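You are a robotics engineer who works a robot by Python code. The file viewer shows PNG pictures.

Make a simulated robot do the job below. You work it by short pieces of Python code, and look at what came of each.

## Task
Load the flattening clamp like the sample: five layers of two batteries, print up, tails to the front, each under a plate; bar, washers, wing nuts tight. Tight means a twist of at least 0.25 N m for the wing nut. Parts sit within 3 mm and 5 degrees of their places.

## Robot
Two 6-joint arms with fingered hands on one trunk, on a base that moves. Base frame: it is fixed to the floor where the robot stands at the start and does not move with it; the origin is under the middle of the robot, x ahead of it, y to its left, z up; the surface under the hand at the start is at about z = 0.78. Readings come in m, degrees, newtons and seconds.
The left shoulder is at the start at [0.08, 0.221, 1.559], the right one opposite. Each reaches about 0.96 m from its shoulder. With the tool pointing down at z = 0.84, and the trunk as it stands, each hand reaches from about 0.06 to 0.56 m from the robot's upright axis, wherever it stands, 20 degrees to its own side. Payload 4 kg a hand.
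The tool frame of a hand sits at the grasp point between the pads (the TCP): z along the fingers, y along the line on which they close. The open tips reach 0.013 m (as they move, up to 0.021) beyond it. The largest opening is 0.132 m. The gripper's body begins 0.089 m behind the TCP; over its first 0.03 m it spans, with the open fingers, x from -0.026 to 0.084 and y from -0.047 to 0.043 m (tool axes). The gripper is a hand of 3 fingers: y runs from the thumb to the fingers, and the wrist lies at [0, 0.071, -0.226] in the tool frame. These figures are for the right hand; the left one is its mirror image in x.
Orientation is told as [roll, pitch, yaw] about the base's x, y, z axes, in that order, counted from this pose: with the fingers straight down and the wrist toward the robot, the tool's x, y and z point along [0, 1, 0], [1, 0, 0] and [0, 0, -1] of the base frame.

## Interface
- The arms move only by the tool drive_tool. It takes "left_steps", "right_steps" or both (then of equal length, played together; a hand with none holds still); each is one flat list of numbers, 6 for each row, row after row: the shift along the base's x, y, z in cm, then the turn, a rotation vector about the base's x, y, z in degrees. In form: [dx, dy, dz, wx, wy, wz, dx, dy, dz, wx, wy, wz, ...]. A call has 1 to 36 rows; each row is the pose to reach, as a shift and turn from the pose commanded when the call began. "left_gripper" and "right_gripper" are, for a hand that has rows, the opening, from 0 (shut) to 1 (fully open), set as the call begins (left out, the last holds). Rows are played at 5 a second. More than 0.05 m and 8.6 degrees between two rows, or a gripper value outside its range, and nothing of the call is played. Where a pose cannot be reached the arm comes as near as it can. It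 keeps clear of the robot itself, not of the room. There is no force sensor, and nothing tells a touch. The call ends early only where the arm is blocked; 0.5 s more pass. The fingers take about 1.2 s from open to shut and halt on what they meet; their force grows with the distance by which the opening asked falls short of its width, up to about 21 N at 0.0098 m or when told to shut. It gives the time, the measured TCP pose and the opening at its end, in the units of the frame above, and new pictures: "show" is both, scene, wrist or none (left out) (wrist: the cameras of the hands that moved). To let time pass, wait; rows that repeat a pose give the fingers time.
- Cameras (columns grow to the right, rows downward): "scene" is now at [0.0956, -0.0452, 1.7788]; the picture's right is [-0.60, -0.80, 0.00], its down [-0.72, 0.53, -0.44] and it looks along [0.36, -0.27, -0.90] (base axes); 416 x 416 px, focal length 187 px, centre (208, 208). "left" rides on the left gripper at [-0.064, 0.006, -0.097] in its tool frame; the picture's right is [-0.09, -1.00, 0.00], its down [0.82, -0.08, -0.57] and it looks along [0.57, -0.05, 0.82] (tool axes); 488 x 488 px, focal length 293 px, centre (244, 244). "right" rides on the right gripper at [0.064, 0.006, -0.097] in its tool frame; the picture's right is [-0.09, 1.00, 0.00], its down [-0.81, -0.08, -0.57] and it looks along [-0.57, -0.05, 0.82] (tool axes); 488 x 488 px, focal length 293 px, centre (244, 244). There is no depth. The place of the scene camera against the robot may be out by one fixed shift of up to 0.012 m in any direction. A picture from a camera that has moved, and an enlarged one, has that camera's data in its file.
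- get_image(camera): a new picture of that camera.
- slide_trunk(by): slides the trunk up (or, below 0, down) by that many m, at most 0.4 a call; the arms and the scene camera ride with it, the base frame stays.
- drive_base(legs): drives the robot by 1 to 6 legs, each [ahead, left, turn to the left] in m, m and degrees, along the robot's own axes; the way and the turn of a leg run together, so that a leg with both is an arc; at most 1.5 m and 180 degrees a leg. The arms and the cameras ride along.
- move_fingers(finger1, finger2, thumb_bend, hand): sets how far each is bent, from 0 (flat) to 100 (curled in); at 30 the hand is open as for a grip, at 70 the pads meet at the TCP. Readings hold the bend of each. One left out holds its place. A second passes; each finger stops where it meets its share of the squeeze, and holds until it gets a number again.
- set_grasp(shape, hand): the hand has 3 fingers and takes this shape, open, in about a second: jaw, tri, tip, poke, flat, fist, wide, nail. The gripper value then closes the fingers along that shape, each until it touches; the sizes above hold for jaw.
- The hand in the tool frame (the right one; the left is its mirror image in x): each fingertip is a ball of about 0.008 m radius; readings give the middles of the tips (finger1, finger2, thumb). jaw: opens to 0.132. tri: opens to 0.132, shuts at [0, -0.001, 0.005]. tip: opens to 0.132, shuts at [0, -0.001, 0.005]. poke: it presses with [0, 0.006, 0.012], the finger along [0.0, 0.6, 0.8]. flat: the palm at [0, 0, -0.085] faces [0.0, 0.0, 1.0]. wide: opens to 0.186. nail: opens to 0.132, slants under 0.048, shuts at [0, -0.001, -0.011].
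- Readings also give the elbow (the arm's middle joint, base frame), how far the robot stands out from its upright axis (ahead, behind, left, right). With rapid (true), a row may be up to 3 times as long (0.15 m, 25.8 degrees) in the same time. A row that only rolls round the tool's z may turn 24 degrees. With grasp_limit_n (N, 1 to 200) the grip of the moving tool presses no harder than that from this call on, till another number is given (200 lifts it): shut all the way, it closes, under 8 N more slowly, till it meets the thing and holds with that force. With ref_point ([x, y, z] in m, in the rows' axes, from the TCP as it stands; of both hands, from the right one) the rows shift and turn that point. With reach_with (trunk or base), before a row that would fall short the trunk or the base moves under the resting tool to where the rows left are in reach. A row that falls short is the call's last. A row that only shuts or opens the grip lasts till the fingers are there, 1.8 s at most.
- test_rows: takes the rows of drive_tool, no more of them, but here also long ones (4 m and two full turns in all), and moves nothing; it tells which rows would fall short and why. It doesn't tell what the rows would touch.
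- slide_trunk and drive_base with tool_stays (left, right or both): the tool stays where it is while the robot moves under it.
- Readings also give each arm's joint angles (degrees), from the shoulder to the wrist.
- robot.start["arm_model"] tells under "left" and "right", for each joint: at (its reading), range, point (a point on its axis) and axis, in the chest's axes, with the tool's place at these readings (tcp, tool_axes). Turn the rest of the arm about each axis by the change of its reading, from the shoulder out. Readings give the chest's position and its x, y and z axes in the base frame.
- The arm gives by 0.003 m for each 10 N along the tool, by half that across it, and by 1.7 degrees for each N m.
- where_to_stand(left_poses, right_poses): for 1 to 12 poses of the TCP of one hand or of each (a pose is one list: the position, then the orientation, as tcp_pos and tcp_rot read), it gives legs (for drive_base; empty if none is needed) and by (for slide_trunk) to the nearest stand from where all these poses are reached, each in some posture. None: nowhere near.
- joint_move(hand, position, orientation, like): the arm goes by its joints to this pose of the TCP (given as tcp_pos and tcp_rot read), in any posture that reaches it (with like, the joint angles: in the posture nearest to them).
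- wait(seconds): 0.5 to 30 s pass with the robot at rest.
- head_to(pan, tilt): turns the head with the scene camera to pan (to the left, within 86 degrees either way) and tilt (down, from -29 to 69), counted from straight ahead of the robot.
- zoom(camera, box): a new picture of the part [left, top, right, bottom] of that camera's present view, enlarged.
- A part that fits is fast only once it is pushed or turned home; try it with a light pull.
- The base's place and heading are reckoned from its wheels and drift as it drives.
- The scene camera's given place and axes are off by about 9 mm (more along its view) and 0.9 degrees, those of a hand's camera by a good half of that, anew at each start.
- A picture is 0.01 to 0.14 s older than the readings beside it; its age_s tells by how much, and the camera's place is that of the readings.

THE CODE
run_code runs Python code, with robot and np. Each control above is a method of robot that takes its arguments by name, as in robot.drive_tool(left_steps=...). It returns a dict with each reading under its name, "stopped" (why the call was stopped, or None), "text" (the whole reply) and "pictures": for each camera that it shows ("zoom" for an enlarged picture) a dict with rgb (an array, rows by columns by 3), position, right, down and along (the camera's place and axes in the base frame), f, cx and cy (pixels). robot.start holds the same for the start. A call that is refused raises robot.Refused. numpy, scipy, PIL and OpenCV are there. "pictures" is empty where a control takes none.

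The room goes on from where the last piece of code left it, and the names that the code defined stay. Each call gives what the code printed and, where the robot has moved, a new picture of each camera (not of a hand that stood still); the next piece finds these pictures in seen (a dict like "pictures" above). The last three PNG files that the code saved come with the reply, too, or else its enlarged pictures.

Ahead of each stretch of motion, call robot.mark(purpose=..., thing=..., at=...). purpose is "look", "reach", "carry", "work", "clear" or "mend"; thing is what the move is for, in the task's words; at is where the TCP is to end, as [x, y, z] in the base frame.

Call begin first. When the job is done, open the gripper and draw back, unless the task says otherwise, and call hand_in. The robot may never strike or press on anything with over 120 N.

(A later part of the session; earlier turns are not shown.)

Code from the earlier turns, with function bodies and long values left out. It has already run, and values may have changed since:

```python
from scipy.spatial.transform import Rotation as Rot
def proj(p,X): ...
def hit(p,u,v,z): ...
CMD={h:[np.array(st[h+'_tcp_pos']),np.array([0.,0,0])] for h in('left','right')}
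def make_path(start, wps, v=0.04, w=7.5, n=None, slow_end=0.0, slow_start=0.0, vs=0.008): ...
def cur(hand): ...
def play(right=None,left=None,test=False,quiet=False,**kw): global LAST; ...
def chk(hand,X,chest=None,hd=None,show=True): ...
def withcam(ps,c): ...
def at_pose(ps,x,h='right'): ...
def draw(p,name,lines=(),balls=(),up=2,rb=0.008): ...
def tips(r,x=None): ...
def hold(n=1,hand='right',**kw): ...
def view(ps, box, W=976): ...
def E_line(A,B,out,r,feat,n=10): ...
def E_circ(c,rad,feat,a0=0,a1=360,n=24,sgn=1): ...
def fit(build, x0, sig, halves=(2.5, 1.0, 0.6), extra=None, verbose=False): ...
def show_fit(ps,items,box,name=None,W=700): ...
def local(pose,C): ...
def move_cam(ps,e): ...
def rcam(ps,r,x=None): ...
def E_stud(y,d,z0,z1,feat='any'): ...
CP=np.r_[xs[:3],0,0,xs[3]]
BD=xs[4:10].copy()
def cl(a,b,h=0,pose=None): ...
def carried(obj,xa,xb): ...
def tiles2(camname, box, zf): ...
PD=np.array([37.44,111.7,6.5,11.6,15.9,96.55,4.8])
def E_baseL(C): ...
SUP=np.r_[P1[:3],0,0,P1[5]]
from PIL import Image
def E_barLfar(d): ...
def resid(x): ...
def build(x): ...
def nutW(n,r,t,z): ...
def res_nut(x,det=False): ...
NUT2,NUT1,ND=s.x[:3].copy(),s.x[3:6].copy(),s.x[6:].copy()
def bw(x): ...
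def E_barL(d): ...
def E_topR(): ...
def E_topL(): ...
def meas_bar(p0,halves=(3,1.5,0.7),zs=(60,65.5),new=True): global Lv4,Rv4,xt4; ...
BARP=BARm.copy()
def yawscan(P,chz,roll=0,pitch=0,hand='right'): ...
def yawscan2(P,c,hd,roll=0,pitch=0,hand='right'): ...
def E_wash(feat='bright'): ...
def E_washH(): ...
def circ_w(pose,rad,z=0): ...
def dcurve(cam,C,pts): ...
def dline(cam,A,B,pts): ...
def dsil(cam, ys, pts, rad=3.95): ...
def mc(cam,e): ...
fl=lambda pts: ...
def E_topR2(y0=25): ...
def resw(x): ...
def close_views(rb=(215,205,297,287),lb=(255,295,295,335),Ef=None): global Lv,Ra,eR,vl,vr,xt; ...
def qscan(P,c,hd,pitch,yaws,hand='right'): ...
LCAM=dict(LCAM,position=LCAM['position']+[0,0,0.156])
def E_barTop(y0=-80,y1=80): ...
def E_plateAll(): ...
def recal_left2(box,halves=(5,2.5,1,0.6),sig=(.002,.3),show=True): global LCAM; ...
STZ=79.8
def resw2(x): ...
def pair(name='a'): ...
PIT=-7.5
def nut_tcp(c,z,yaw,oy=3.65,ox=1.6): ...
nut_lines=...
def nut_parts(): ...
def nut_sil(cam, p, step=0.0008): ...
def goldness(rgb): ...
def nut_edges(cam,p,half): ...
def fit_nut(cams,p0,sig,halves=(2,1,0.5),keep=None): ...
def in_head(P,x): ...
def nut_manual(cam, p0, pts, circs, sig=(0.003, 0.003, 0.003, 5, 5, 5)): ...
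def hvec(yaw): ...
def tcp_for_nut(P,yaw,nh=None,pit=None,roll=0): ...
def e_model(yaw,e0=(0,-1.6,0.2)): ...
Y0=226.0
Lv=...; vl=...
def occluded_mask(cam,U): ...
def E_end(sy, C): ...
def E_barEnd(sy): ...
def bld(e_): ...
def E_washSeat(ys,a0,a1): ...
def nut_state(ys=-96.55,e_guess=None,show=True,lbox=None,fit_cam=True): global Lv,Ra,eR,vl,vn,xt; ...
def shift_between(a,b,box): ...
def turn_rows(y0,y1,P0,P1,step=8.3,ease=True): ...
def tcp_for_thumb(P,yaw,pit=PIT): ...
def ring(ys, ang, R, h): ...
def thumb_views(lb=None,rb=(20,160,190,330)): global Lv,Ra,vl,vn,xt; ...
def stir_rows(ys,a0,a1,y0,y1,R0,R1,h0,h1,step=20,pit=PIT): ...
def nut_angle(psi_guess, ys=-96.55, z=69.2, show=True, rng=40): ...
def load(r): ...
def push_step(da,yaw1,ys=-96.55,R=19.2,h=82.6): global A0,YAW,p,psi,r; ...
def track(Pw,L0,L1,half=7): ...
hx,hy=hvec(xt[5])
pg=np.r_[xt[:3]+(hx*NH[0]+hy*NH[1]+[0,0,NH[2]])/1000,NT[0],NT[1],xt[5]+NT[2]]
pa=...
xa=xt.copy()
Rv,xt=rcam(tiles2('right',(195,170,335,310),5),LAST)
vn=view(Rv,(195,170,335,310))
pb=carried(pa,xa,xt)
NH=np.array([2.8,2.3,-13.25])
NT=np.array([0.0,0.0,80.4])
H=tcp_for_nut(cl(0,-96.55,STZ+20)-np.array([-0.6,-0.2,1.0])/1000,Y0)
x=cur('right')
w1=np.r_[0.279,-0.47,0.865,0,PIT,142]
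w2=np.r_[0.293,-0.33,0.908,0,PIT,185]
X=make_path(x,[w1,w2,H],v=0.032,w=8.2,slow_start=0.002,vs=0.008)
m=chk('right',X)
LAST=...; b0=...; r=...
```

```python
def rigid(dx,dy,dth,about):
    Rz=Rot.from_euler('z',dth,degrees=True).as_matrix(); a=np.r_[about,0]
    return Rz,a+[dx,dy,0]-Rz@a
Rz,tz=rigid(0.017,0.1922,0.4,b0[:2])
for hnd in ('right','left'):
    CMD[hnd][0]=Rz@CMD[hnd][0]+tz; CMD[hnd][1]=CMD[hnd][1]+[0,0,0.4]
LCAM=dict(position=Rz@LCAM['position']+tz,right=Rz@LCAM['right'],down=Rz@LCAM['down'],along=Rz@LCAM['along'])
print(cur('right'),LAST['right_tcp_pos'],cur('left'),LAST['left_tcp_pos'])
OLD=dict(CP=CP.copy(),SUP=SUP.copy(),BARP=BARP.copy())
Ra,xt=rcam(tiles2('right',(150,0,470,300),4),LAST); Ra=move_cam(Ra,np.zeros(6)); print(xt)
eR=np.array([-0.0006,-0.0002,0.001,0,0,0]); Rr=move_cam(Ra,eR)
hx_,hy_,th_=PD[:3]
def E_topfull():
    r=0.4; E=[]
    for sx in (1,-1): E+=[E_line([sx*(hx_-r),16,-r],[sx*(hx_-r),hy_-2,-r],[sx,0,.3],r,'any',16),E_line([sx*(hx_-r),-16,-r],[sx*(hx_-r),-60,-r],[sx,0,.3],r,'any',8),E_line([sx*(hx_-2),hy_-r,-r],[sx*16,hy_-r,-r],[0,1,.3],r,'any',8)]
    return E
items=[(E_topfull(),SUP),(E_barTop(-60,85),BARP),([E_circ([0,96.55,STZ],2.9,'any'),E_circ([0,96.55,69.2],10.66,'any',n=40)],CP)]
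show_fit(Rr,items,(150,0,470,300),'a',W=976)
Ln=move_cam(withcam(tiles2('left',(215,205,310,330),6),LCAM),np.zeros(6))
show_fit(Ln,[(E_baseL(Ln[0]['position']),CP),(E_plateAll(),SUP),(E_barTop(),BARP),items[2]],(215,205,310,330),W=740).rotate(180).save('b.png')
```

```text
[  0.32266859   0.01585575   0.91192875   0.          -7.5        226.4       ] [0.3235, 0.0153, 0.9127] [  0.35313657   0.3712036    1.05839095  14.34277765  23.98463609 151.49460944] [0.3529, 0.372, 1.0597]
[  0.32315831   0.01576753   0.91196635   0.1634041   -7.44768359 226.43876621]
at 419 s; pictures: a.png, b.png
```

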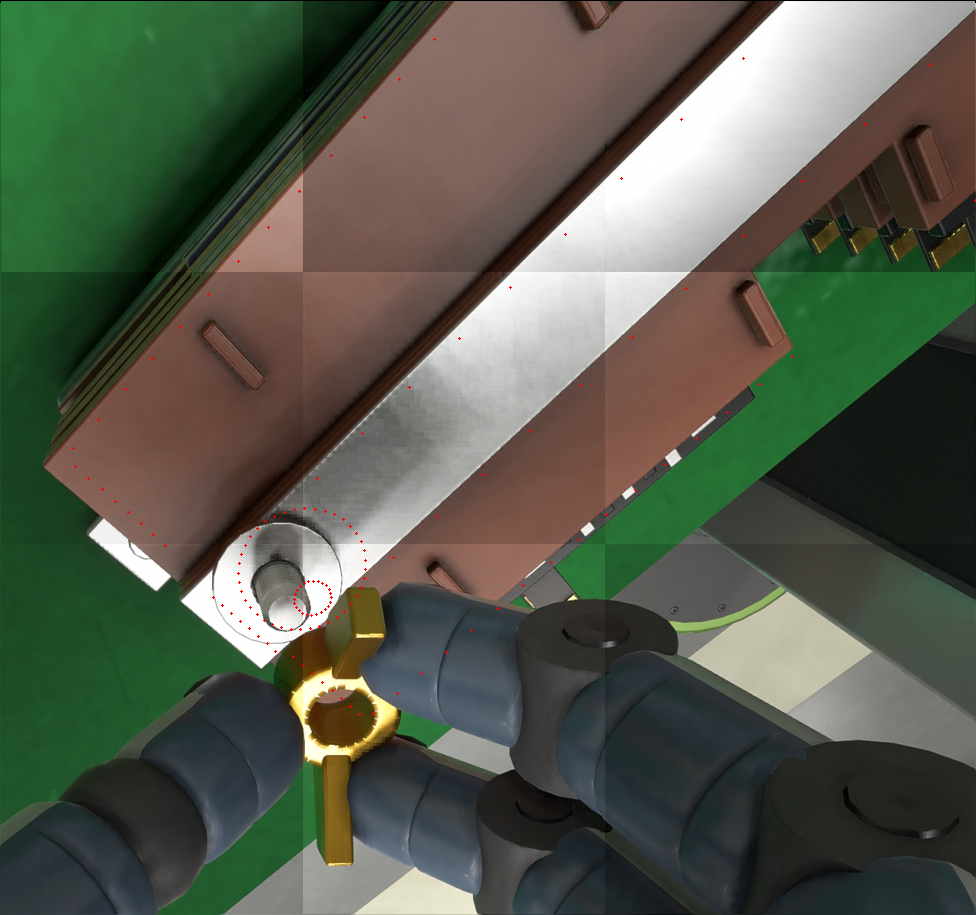

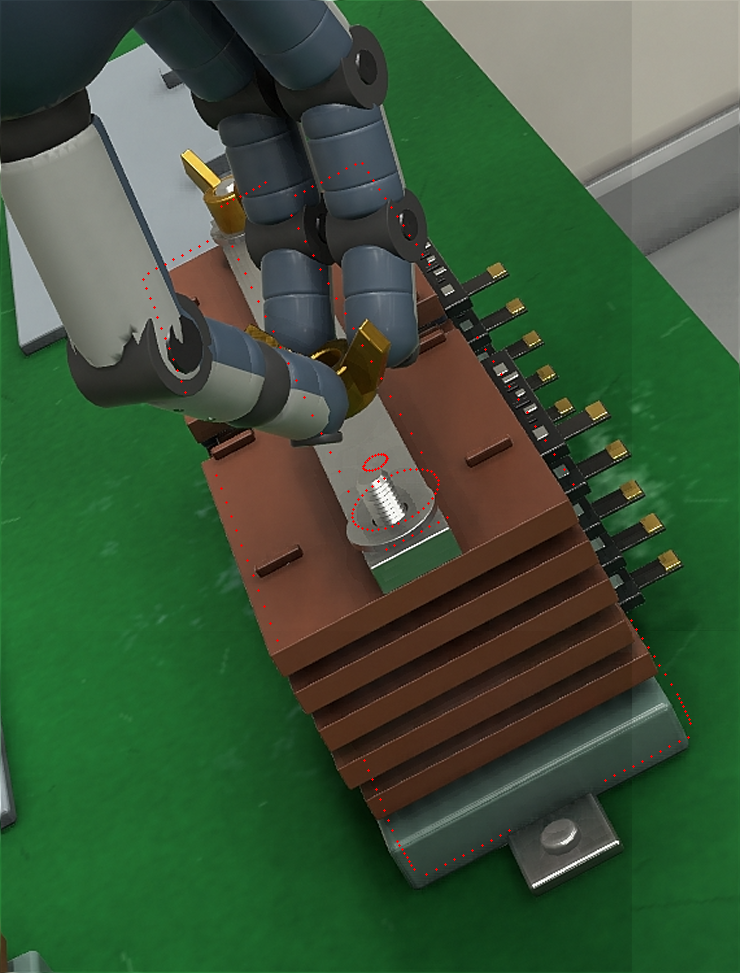

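```python
vv=view(Rr,(150,0,470,300),W=976)
d0=hit(vv,288,612,cl(0,0,STZ)[2])-cl(0,96.55,STZ); print(d0)
def moved(P,x):
    Rz,tz=rigid(x[0],x[1],x[3],cl(0,96.55,0,OLD['CP'])[:2]); return np.r_[Rz@P[:3]+tz+[0,0,x[2]],P[3],P[4],P[5]+x[3]]
for k in ('SUP','BARP'): OLD[k][3]+=0.1; OLD[k][2]+=0.00015
def E_topvis():
    r=0.4
    return [E_line([hx_-r,16,-r],[hx_-r,hy_-2,-r],[1,0,.3],r,'any',20),E_line([hx_-2,hy_-r,-r],[16,hy_-r,-r],[0,1,.3],r,'any',10),E_line([-hx_+r,14,-r],[-hx_+r,80,-r],[-1,0,.3],r,'any',16)]
def bld(x):
    return [(Rr,E_topvis(),moved(OLD['SUP'],x)),(Rr,E_barTop(-10,85)[:3],moved(OLD['BARP'],x)),(Rr,[E_circ([0,96.55,STZ],2.9,'any',a0=90,a1=200,n=10)]+E_stud(96.55,BD,70,77),moved(OLD['CP'],x))]
xd,q=fit(bld,[d0[0],d0[1],0,0],[.002,.002,.001,.5],halves=(1.5,0.8,0.5),verbose=True); print(xd.round(4))
CP,SUP,BARP=[moved(OLD[k],xd) for k in ('CP','SUP','BARP')]; WSEAT={1:CP.copy(),-1:CP.copy()}; WSEAT[1][2]+=0.00035
print(CP,SUP)
show_fit(Rr,[b[1:] for b in bld(xd)]+[([E_circ([0,96.55,68.9],10.66,'any',n=40),E_circ([0,96.55,STZ],2.9,'any')],WSEAT[1])],(150,100,390,260),'b',W=976)
Ln=move_cam(withcam(tiles2('left',(215,205,310,330),6),LCAM),np.zeros(6))
def E_plateNear():
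    r=0.4
    return [E_line([sx*(hx_-r),26,-r],[sx*(hx_-r),hy_-2,-r],[sx,0,.3],r,'brown',14) for sx in(1,-1)]+[E_line([-hx_+2,hy_-r,-th_+r],[hx_-2,hy_-r,-th_+r],[0,1,-1],r,'brown',16)]
def bl(x):
    L=move_cam(Ln,x); return [(L,E_baseL(L[0]['position']),CP),(L,E_plateNear(),SUP),(L,E_barTop(35,85)[:3],BARP),(L,E_stud(96.55,BD,70,77)+[E_circ([0,96.55,STZ],2.9,'any',a0=200,a1=340,n=8)],CP)]
xl,q=fit(bl,np.zeros(6),[.002]*3+[.2]*3,halves=(3,1.5,0.8,0.5)); print(q,(xl[:3]*1000).round(1),xl[3:].round(2))
Lc=move_cam(Ln,xl); LCAM={k_:Lc[0][k_] for k_ in('position','right','down','along')}
show_fit(Lc,[b[1:] for b in bl(xl)]+[([E_circ([0,96.55,68.9],10.66,'any',n=40)],WSEAT[1])],(215,205,295,290),W=900).rotate(180).save('a.png')
```

```text
[0.00155385 0.00412102 0.        ]
25/46 med 0.18 38/40 med 0.04 14/34 med 0.32 sd [0.     0.     0.0001 0.042 ]
[ 0.0017  0.0041 -0.0003  0.075 ]
[ 0.31749933 -0.08249082  0.799571    0.          0.         -5.11944816] [ 0.31812442 -0.08278876  0.85874698  0.1         0.         -5.0096794 ]
42/52 med 0.07 36/44 med 0.09 24/40 med 0.07 14/32 med 0.81 [-0.7 -5.1  6.4] [ 0.9   0.03 -0.05]
at 419 s; pictures: b.png, a.png
```

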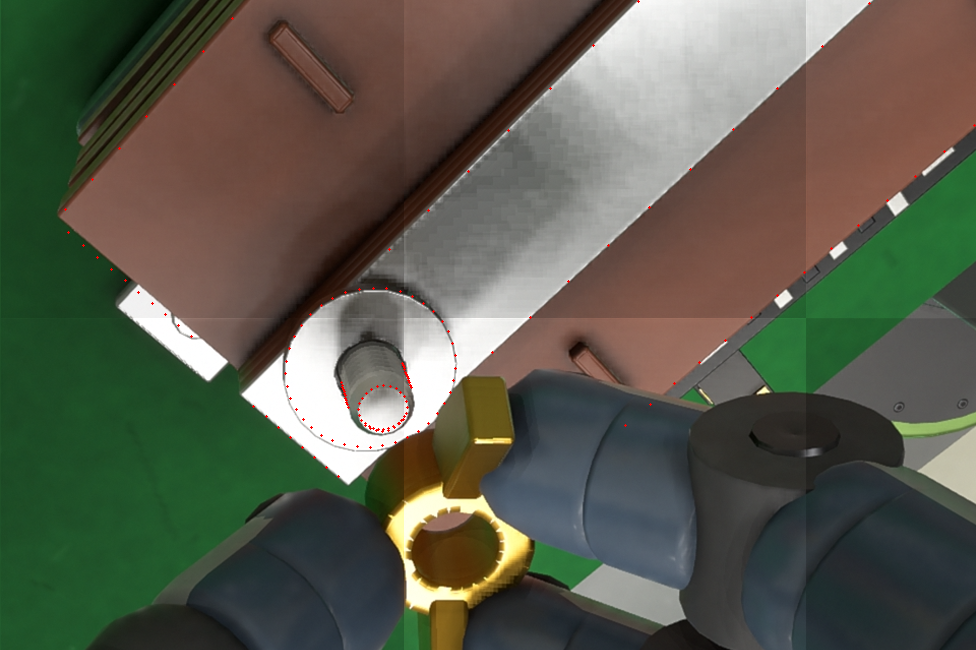

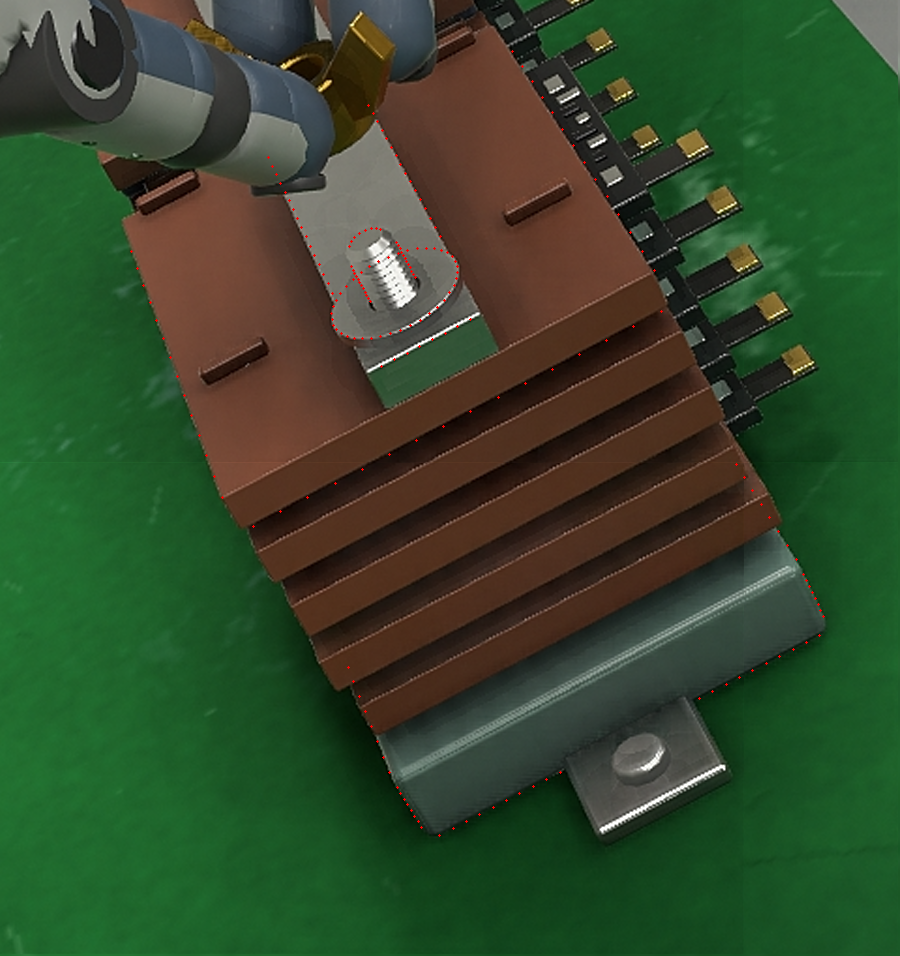

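```python
def bl2(x):
    L=move_cam(Ln,x); return [(L,E_baseL(L[0]['position'])[:],CP),(L,E_plateNear()[:2],SUP),(L,E_barTop(35,85)[:3],BARP),(L,E_stud(96.55,BD,70,77)+[E_circ([0,96.55,68.9+.35],10.66,'any',a0=20,a1=160,n=20)],CP)]
xl,q=fit(bl2,np.zeros(6),[.0015]*3+[.04]*3,halves=(3,1.5,0.8,0.5)); print(q,(xl[:3]*1000).round(1),xl[3:].round(2))
Lc=move_cam(Ln,xl); LCAM={k_:Lc[0][k_] for k_ in('position','right','down','along')}
hx,hy=hvec(xt[5]); pw=xt[:3]+eR[:3]+(hx*NH[0]+hy*NH[1]+[0,0,NH[2]])/1000
dl=local(CP,pw)*1000-[0,96.55,0]; print(dl)
x=cur('right'); G=x.copy(); G[:3]+=cl(0,96.55,STZ+1.2)-pw
A=G.copy(); A[2]+=0.009
X=make_path(x,[A,G],v=0.006,slow_end=0.003,vs=0.003); print(X[:,:3].round(4)); chk('right',X)
robot.mark(purpose='carry',thing='wing nut',at=[float(v) for v in G[:3]-[0,0,0.009]])
r=play(right=X); print(r['right_fingertips'])
u,v_=proj(Lc[0],cl(0,96.55,82)); LB=(u-20,v_-20,u+20,v_+20)
def nut_stateL(show=True):
    global Ra,vn,vl,xt,eR,Lv
    Ra,xt=rcam(tiles2('right',(130,40,430,340),4),LAST); Ra=move_cam(Ra,np.zeros(6)); vn=view(Ra,(195,170,335,310))
    def bld(e_):
        R_=move_cam(Ra,e_); return [(R_,[E_topvis()[0]],SUP),(R_,E_barTop(10,80)[:2],BARP),(R_,[E_circ([0,96.55,68.9],10.66,'any',n=40)],WSEAT[1])]
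    eR,q=fit(bld,np.r_[eR[:3],0,0,0],[.0012]*3+[.08]*3,halves=(2,1,0.5)); print(q,'camR',(eR[:3]*1000).round(2))
    hx,hy=hvec(xt[5]); pw=np.r_[xt[:3]+eR[:3]+(hx*NH[0]+hy*NH[1]+[0,0,NH[2]])/1000,NT[0],NT[1],xt[5]+NT[2]]
    print('nut in clamp (if not slipped)',(local(CP,pw[:3])*1000-[0,96.55,0]).round(2))
    Lv=withcam(tiles2('left',LB,6),LCAM); vl=view(Lv,LB)
    ss=[circ_w(np.r_[cl(0,96.55,68.9,WSEAT[1]),0,0,0],10.66)]
    if show: draw(mc(vn,eR),'a',lines=nut_lines(pw)+ss,up=1); draw(vl,None,lines=nut_lines(pw)+ss,up=1).rotate(180).save('b.png')
    return pw
pw=nut_stateL()
```

```text
42/52 med 0.03 27/28 med 0.05 15/40 med 0.34 12/44 med 0.85 [-1.2 -0.7 -0.6] [0.04 0.02 0.  ]
[ -2.9480622   -1.97366351 100.14534917]
[[0.3234 0.0163 0.9103]
 [0.3252 0.0172 0.9057]
 [0.3258 0.0176 0.9003]
 [0.3258 0.0176 0.8962]
 [0.3258 0.0176 0.8937]
 [0.3258 0.0176 0.8928]]
right [12, 12, 12, 12, 12, 12] last q [ -37    2    0   80  -11  -52 -160]
right t 420.8 pos [0.3271 0.018  0.893 ] rot [0.2, -7.5, -133.5] err mm [1.3 0.4 0.2] deg [-0.14 -0.14  0.13] w 0.0064 q [-37.0, 2.0, 0.0, 81.0, -11.2, -52.0, -159.4] chest z 1.5802 stopped None
[[0.0122, 0.0119, 0.0056], [-0.0111, 0.0093, 0.0043], [-0.0005, -0.0122, 0.0046]]
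17/20 med 0.07 30/32 med 0.09 20/40 med 0.27 camR [-0.39  0.07  1.31]
nut in clamp (if not slipped) [ 0.3   0.68 81.28]
at 421 s; pictures: scene, right, a.png, b.png
```

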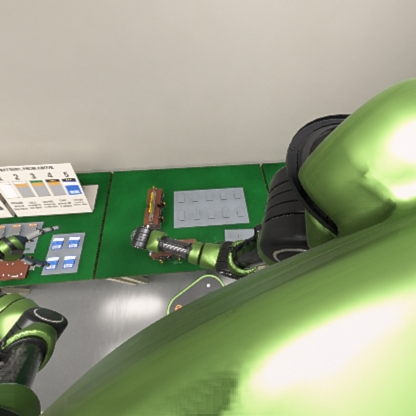

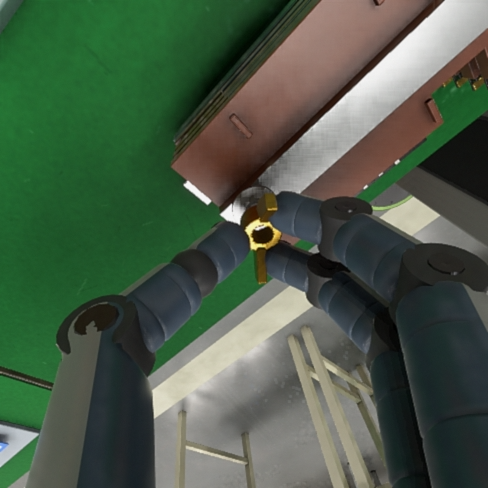

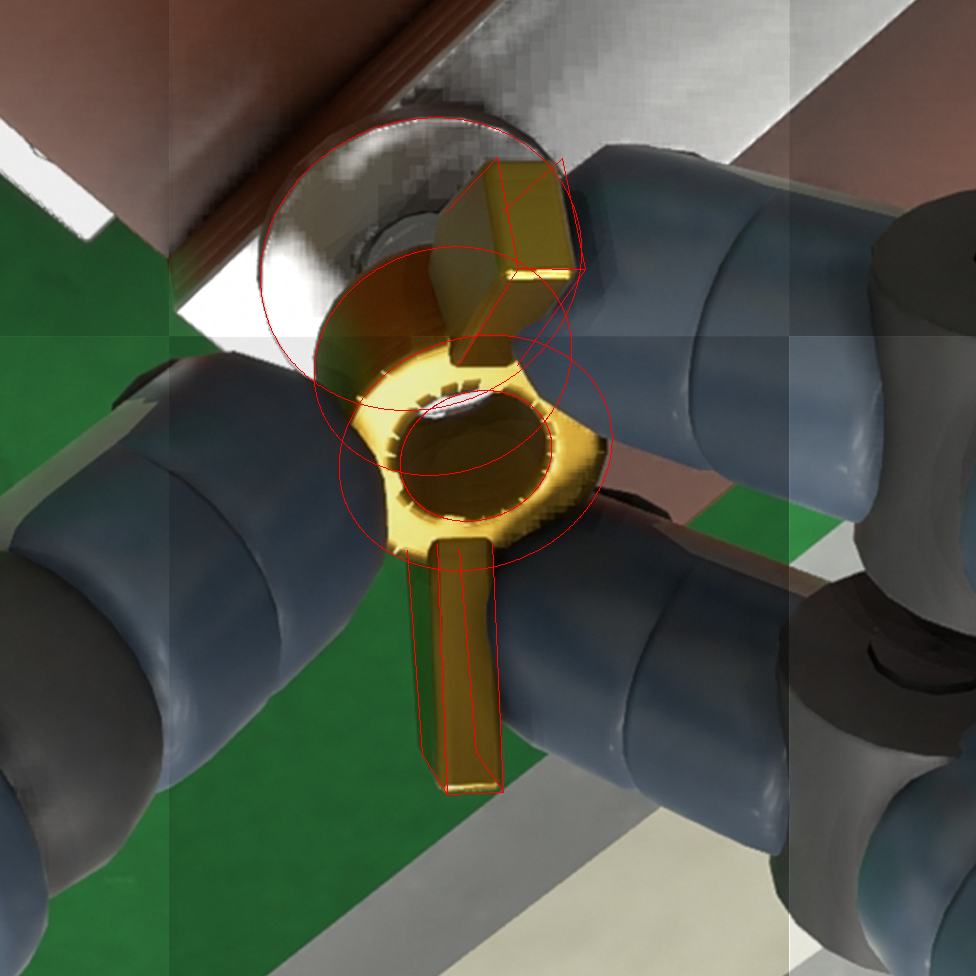

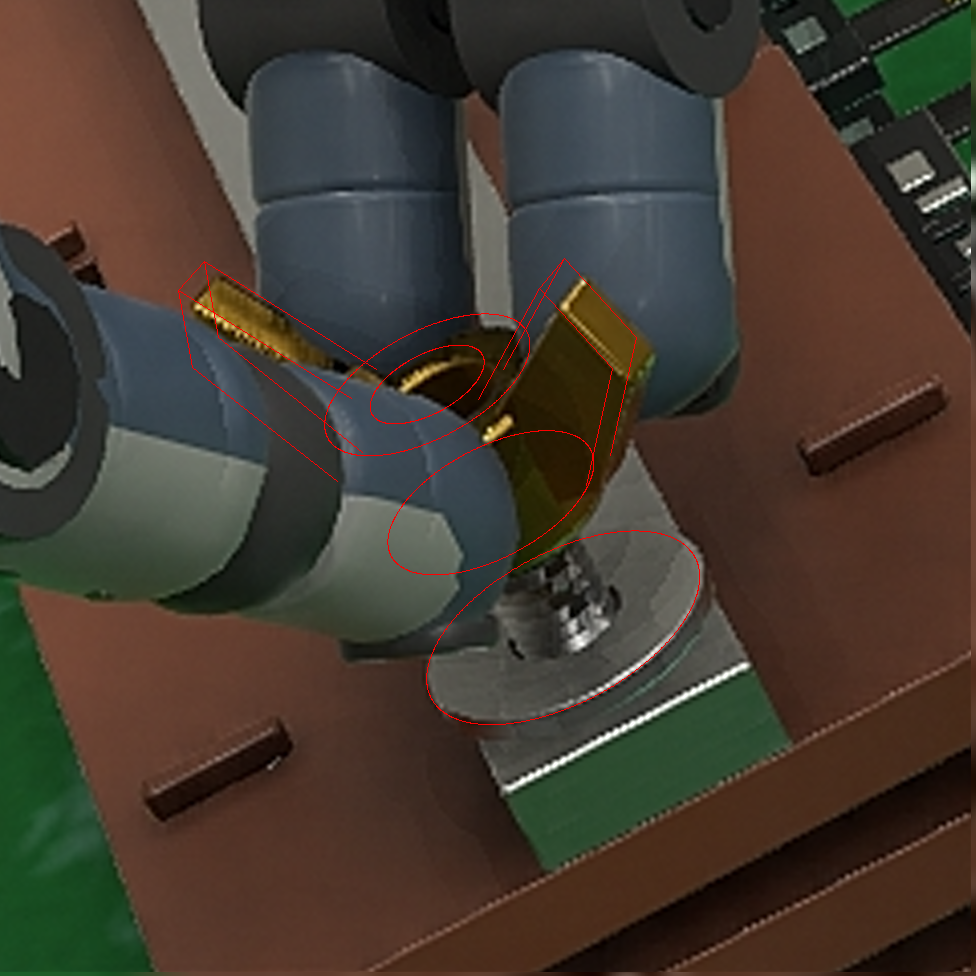

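```python
vl_prev=vl
x=cur('right'); x[:3]+=cl(0.1,-1.0,0)-cl(0,0,0)
X=np.array([x+[0,0,dz,0,0,0] for dz in (0,-0.0015,-0.003,-0.0042)])
r=play(right=X); print(r['right_fingertips'])
pw=nut_stateL()
print('nut wing',shift_between(vl_prev,vl,(545,270,665,390)),'knuckle',shift_between(vl_prev,vl,(480,0,780,110)),'rib',shift_between(vl_prev,vl,(130,700,310,830)))
```

```text
right t 421.9 pos [0.3277 0.0171 0.8878] rot [0.2, -7.6, -133.5] err mm [ 1.9  0.5 -0.8] deg [-0.21 -0.07  0.13] w 0.0064 q [-36.9, 2.1, 0.0, 80.1, -11.3, -51.2, -159.3] chest z 1.5802 stopped None
[[0.0122, 0.0119, 0.0056], [-0.0111, 0.0093, 0.0043], [-0.0005, -0.0122, 0.0046]]
17/20 med 0.05 30/32 med 0.09 17/40 med 0.24 camR [-0.29  0.11  1.54]
nut in clamp (if not slipped) [ 0.57 -0.14 76.81]
nut wing (np.int64(23), np.int64(50), 0.91) knuckle (np.int64(21), np.int64(52), 0.93) rib (np.int64(0), np.int64(0), 0.96)
at 422 s; pictures: scene, right, a.png, b.png
```

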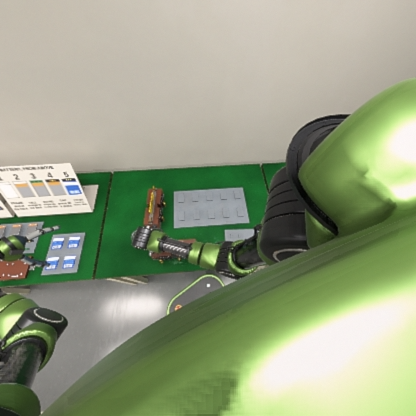

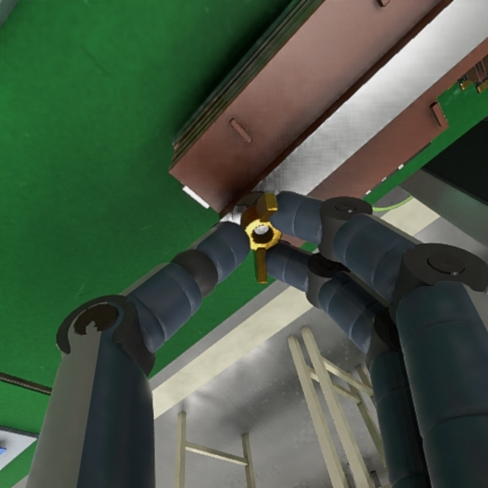

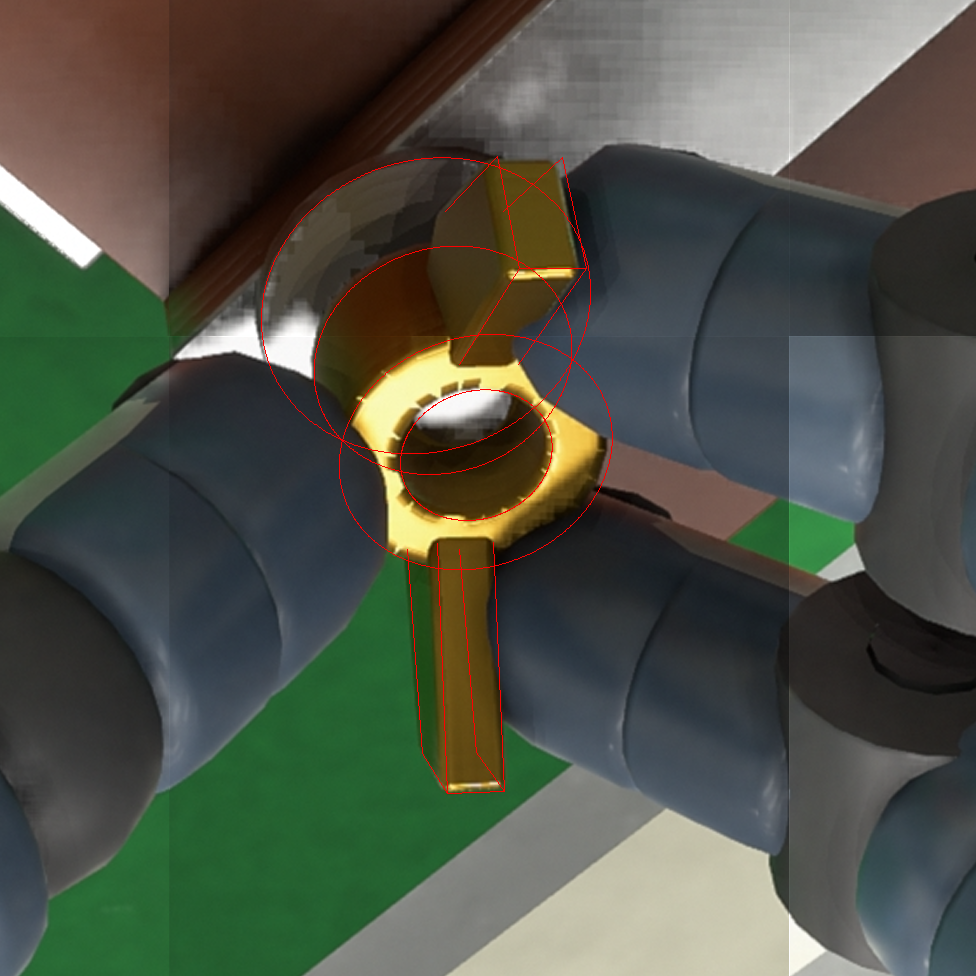

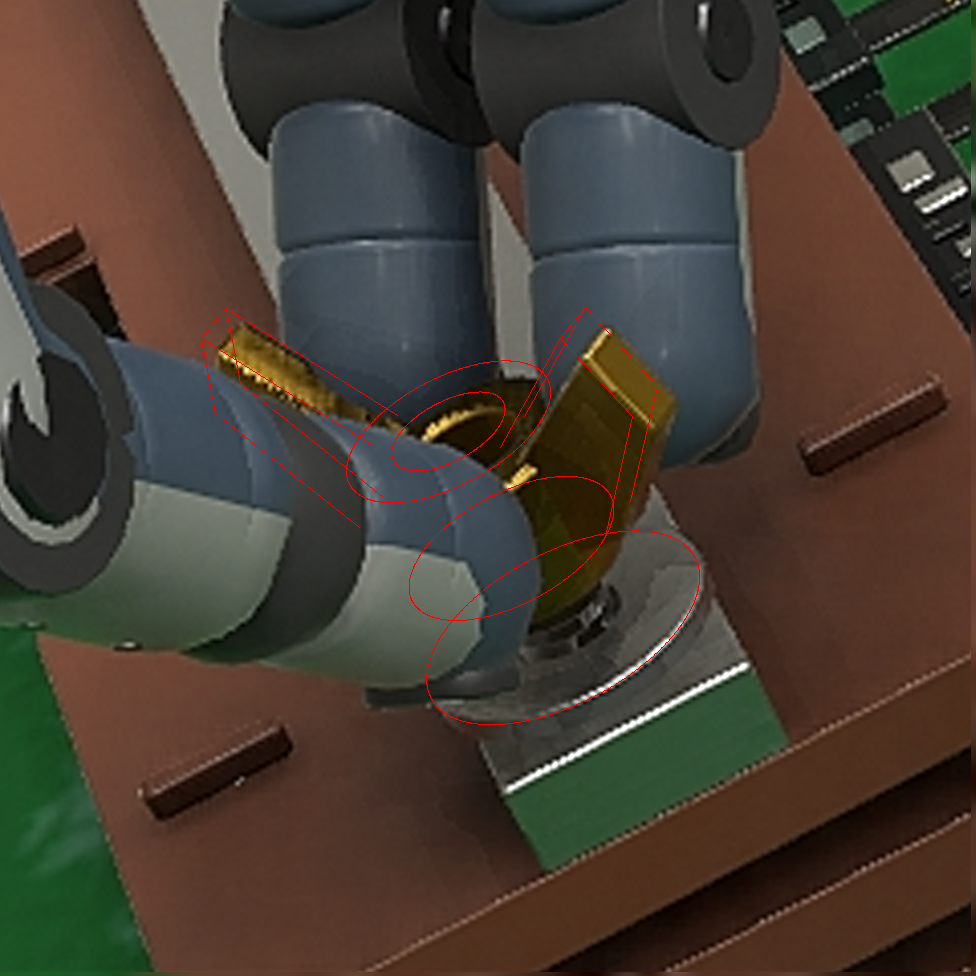

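```python
vl_prev=vl
x=cur('right')
X=np.array([x+[0,0,dz,0,0,0] for dz in (-0.0015,-0.003,-0.0046)])
r=play(right=X); print(r['right_fingertips'])
pw=nut_stateL()
print('nut wing',shift_between(vl_prev,vl,(568,320,688,440)),'knuckle',shift_between(vl_prev,vl,(500,20,800,160)),'rib',shift_between(vl_prev,vl,(130,700,310,830)))
```

```text
right t 423.2 pos [0.3262 0.0168 0.8844] rot [0.2, -7.5, -133.5] err mm [0.4 0.2 0.4] deg [-0.14 -0.14  0.13] w 0.007 q [-36.9, 2.1, 0.0, 79.4, -11.4, -50.5, -159.1] chest z 1.5802 stopped None
[[0.0122, 0.0119, 0.0056], [-0.0121, 0.0079, 0.0049], [-0.0005, -0.0122, 0.0046]]
17/20 med 0.06 30/32 med 0.08 14/40 med 0.26 camR [-0.51  0.08  2.03]
nut in clamp (if not slipped) [ 0.11 -0.37 73.12]
nut wing (np.int64(15), np.int64(24), 0.93) knuckle (np.int64(22), np.int64(32), 0.9) rib (np.int64(0), np.int64(0), 0.95)
at 423 s; pictures: scene, right, a.png, b.png
```

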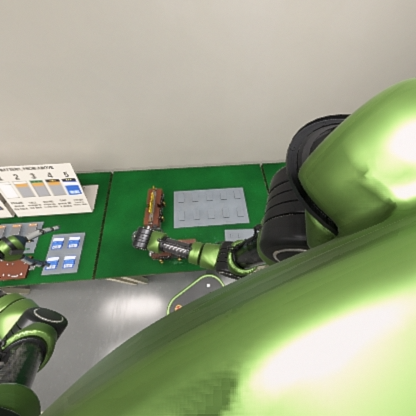

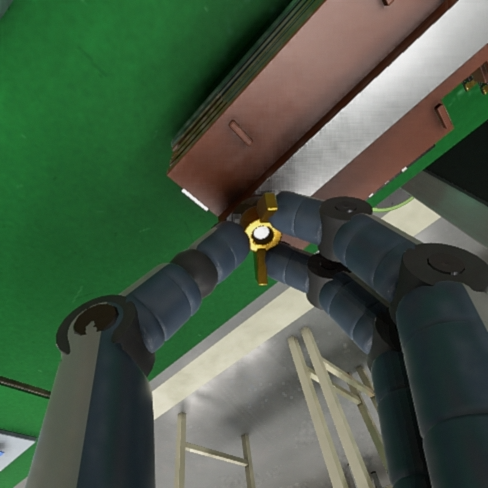

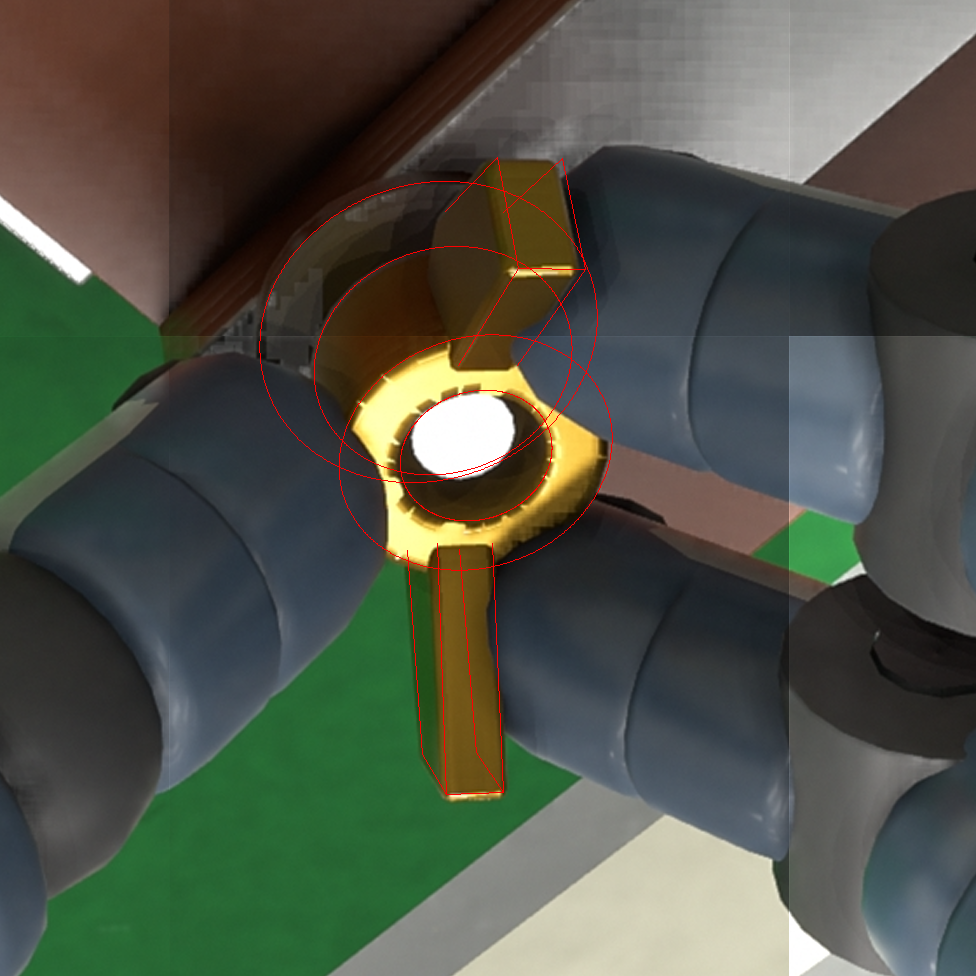

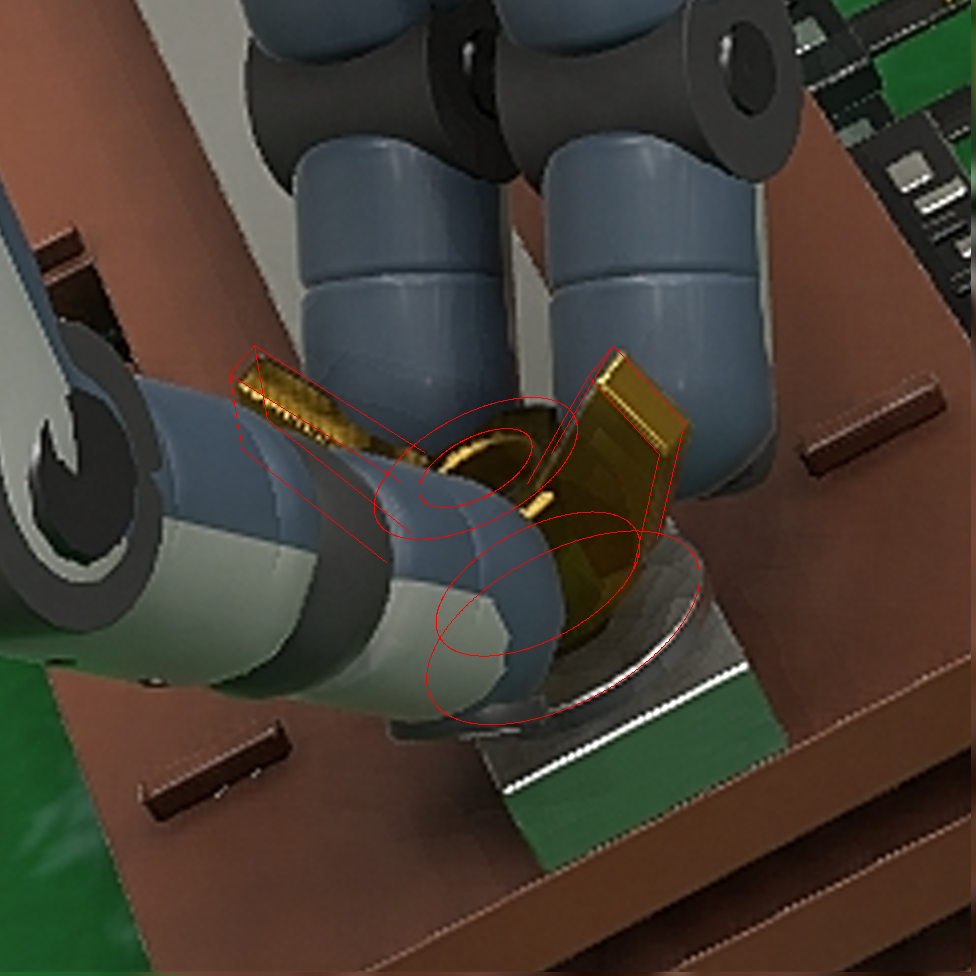

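```python
NK=NH+np.array([-1.38,0.62,0])
x=cur('right'); hx,hy=hvec(x[5]); PAX=x[:3]+(hx*NK[0]+hy*NK[1]+[0,0,NK[2]])/1000
print('axis (commanded frame) in clamp',(local(CP,PAX)*1000-[0,96.55,0]).round(2))
X=turn_rows(x[5],-68,PAX,PAX,step=8.45); print(len(X))
fr=(x[5]-X[:,5])/(x[5]+68)
X[:,2]+=np.interp(fr,[0,0.5,1],[0,0.0014,0.0010]); X[:,0]+=np.interp(fr,[0,0.55,1],[0,-0.0006,-0.0002])
m=chk('right',X); r=play(right=X,test=True)
if min(m)>=3 and 'fall short' not in r['text']:
    robot.mark(purpose='work',thing='wing nut',at=[float(v) for v in X[-1][:3]])
    r=play(right=X); print(r['right_fingertips'],r['right_bend'])
    def snap():
        return view(at_pose(tiles2('right',(195,170,335,310),4),cur('right')),(195,170,335,310)),view(withcam(tiles2('left',LB,6),LCAM),LB)
    vn_a,vl_a=snap()
    x=cur('right'); x[2]+=0.0022
    r=play(right=np.array([x])); print(r['right_fingertips'],r['right_bend'])
    vn,vl=snap()
    I=Image.new('RGB',(1200,1200))
    for i,(a,b) in enumerate(((vn_a,vl_a),(vn,vl))):
        I.paste(Image.fromarray(a['rgb']).resize((600,600),Image.LANCZOS),(0,600*i)); I.paste(Image.fromarray(b['rgb']).rotate(180).resize((600,600),Image.LANCZOS),(600,600*i))
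    I.save('a.png')
```

```text
axis (commanded frame) in clamp [-1.28 -0.33 71.16]
36
right [18, 29, 39, 49, 51, 46, 42, 38, 33, 29, 25, 21, 18, 15, 12, 10, 8, 6, 5, 5, 5, 6, 7, 8, 11, 13, 16, 19, 23, 27, 31, 35, 40, 44, 49, 51] last q [-31   4   0  76  30 -64 115]
every row is in reach
right fingertips at the last pose, as now bent (base frame): [[0.339, 0.009, 0.882], [0.315, 0.003, 0.881], [0.319, 0.026, 0.88]]
right t 431.0 pos [0.3238 0.0152 0.8844] rot [0.2, -7.5, -68.1] err mm [ 1.6 -0.4 -0.6] deg [ 0.07 -0.18 -0.07] w 0.0053 q [-31.2, 4.0, 0.0, 77.3, 29.2, -64.2, 115.9] chest z 1.5795 stopped None
[[0.0126, 0.0109, 0.0046], [-0.0118, 0.0087, 0.0056], [-0.0008, -0.0097, 0.0037]] [68.0, 69.0, 68.0]
right t 431.5 pos [0.3227 0.0159 0.8861] rot [0.2, -7.4, -68.1] err mm [ 0.5  0.3 -1.1] deg [ 0.17 -0.15 -0.07] w 0.0053 q [-31.1, 3.8, 0.0, 77.6, 29.3, -64.3, 115.9] chest z 1.579 stopped None
[[0.0126, 0.0109, 0.0046], [-0.0118, 0.0087, 0.0056], [0.0005, -0.0123, 0.0043]] [68.0, 69.0, 68.0]
at 431 s; pictures: scene, right, a.png
```

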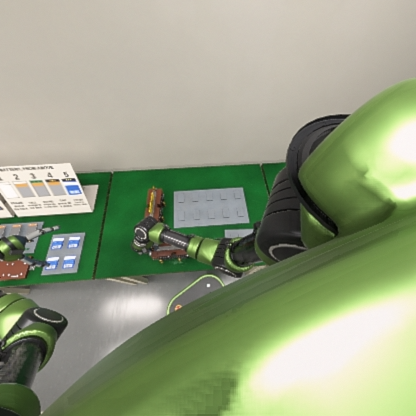

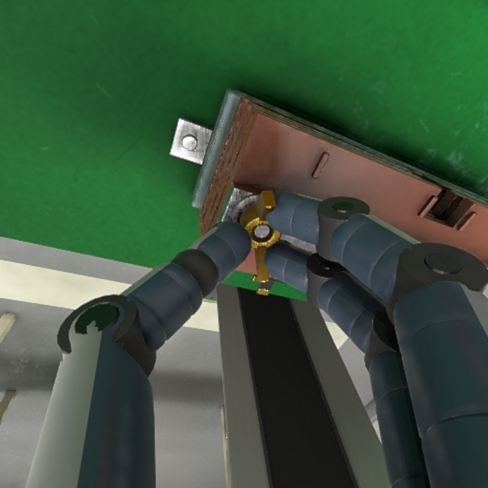

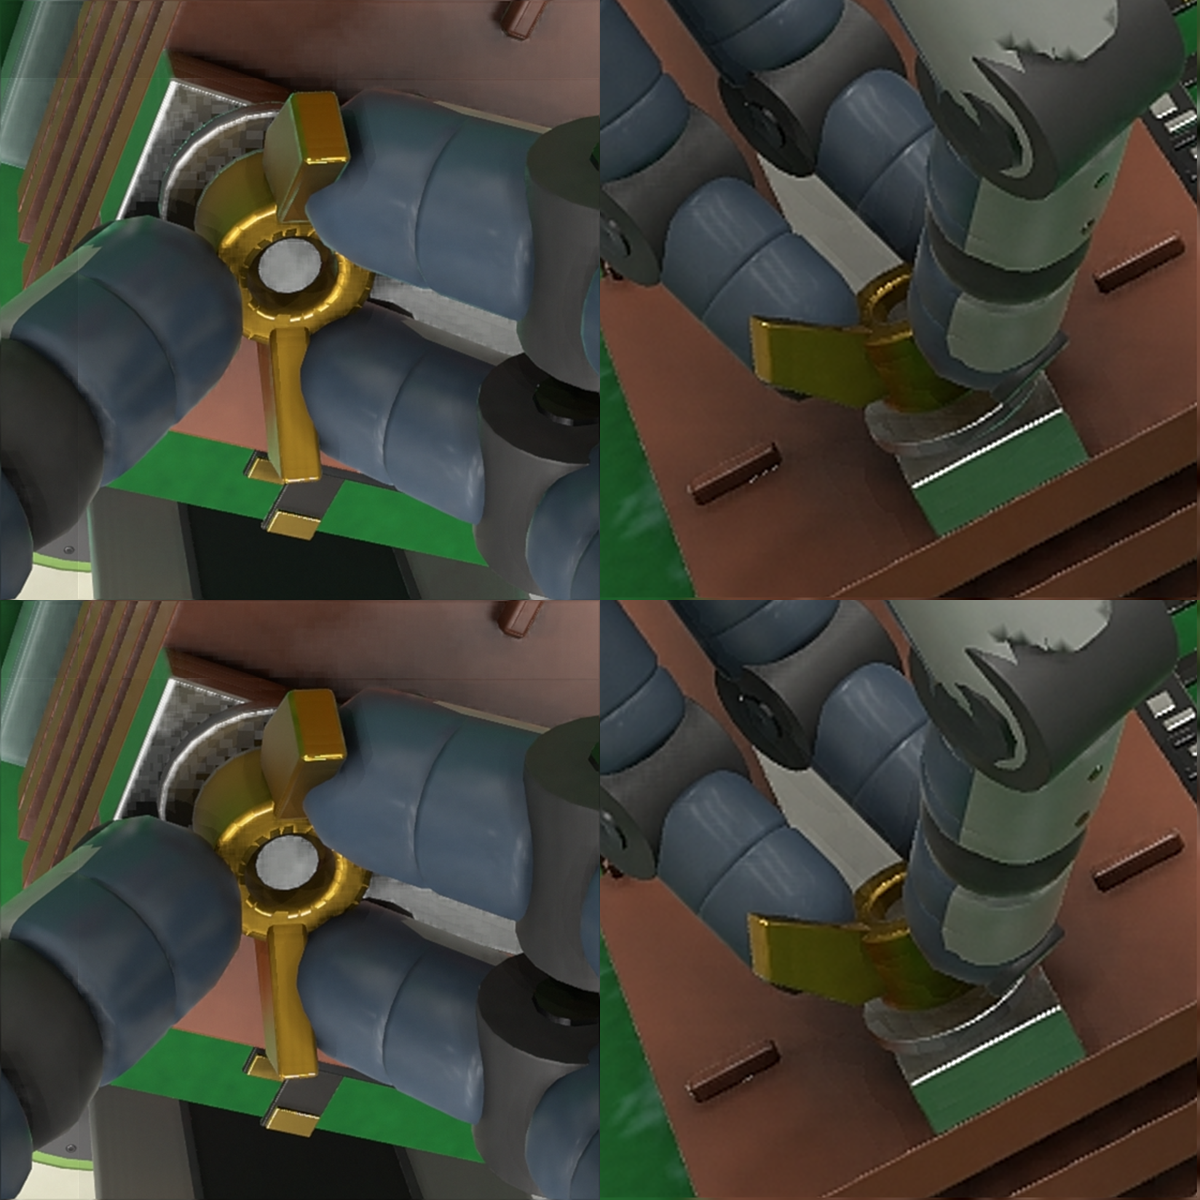

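```python
PT=-20.0; YAW=-68.0
eT=np.array([1.2,-0.3,2.3])/1000
x=cur('right'); A0=105.0
T0=tcp_for_thumb(ring(96.55,A0,21.5,85)-eT,YAW,PT); print(x,T0)
s=np.array([0,0,0.04,0.14,0.30,0.48,0.66,0.82,0.94,1.0]); pits=np.array([-7.5,-8,-9.5,-12,-14.5,-17,-19,-20,-20,-20]); extra=np.array([-5,-1,2,3,3,3,2.5,1.5,0.5,0])/1000
X=np.array([np.r_[x[:2]+(T0[:2]-x[:2])*a,tcp_for_thumb(ring(96.55,A0,21.5,85)-eT,YAW,pt)[2]+ex,0,pt,YAW] for a,pt,ex in zip(s,pits,extra)]); chk('right',X); print(X[:,2].round(4))
robot.mark(purpose='reach',thing='wing nut',at=[float(v) for v in T0[:3]])
r=play(right=X,right_gripper=1.0); print(r['right_fingertips'],r['right_bend'])
u,v_=proj(Lc[0],cl(0,96.55,82)); LB=(u-24,v_-24,u+24,v_+24)
thumb_views()
pw=np.r_[cl(0,96.55,71.5),0,0,13.5]
bt=tips(r,xt)[2:]
print('thumb predicted',(local(CP,bt[0])*1000-[0,96.55,0]).round(1))
draw(vn,'a',lines=nut_lines(pw),balls=bt,up=1); draw(vl,None,lines=nut_lines(pw),balls=bt,up=1).rotate(180).save('b.png')
```

```text
[  0.32219556   0.01563514   0.8871834    0.          -7.5        -68.        ] [  0.34514919  -0.02911353   0.91116859   0.         -20.         -68.        ]
right [50, 49, 48, 46, 44, 42, 41, 40, 40, 40] last q [-31   4   0  82  17 -75 121]
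[0.8906 0.8952 0.9001 0.9043 0.9074 0.9105 0.9125 0.9127 0.9117 0.9112]
right t 434.1 pos [ 0.3452 -0.0278  0.9122] rot [0.3, -19.8, -68.1] err mm [0.1 1.3 1. ] deg [ 0.29 -0.19  0.  ] w 0.1315 q [-30.9, 3.5, 0.0, 83.0, 17.0, -75.0, 121.8] chest z 1.5791 stopped None
[[0.0123, 0.0744, 0.0054], [-0.0116, 0.0742, 0.0061], [0.0001, -0.0753, 0.0035]] [30.0, 30.0, 27.0]
thumb predicted [-8.6 21.9 83.3]
at 434 s; pictures: scene, right, a.png, b.png
```

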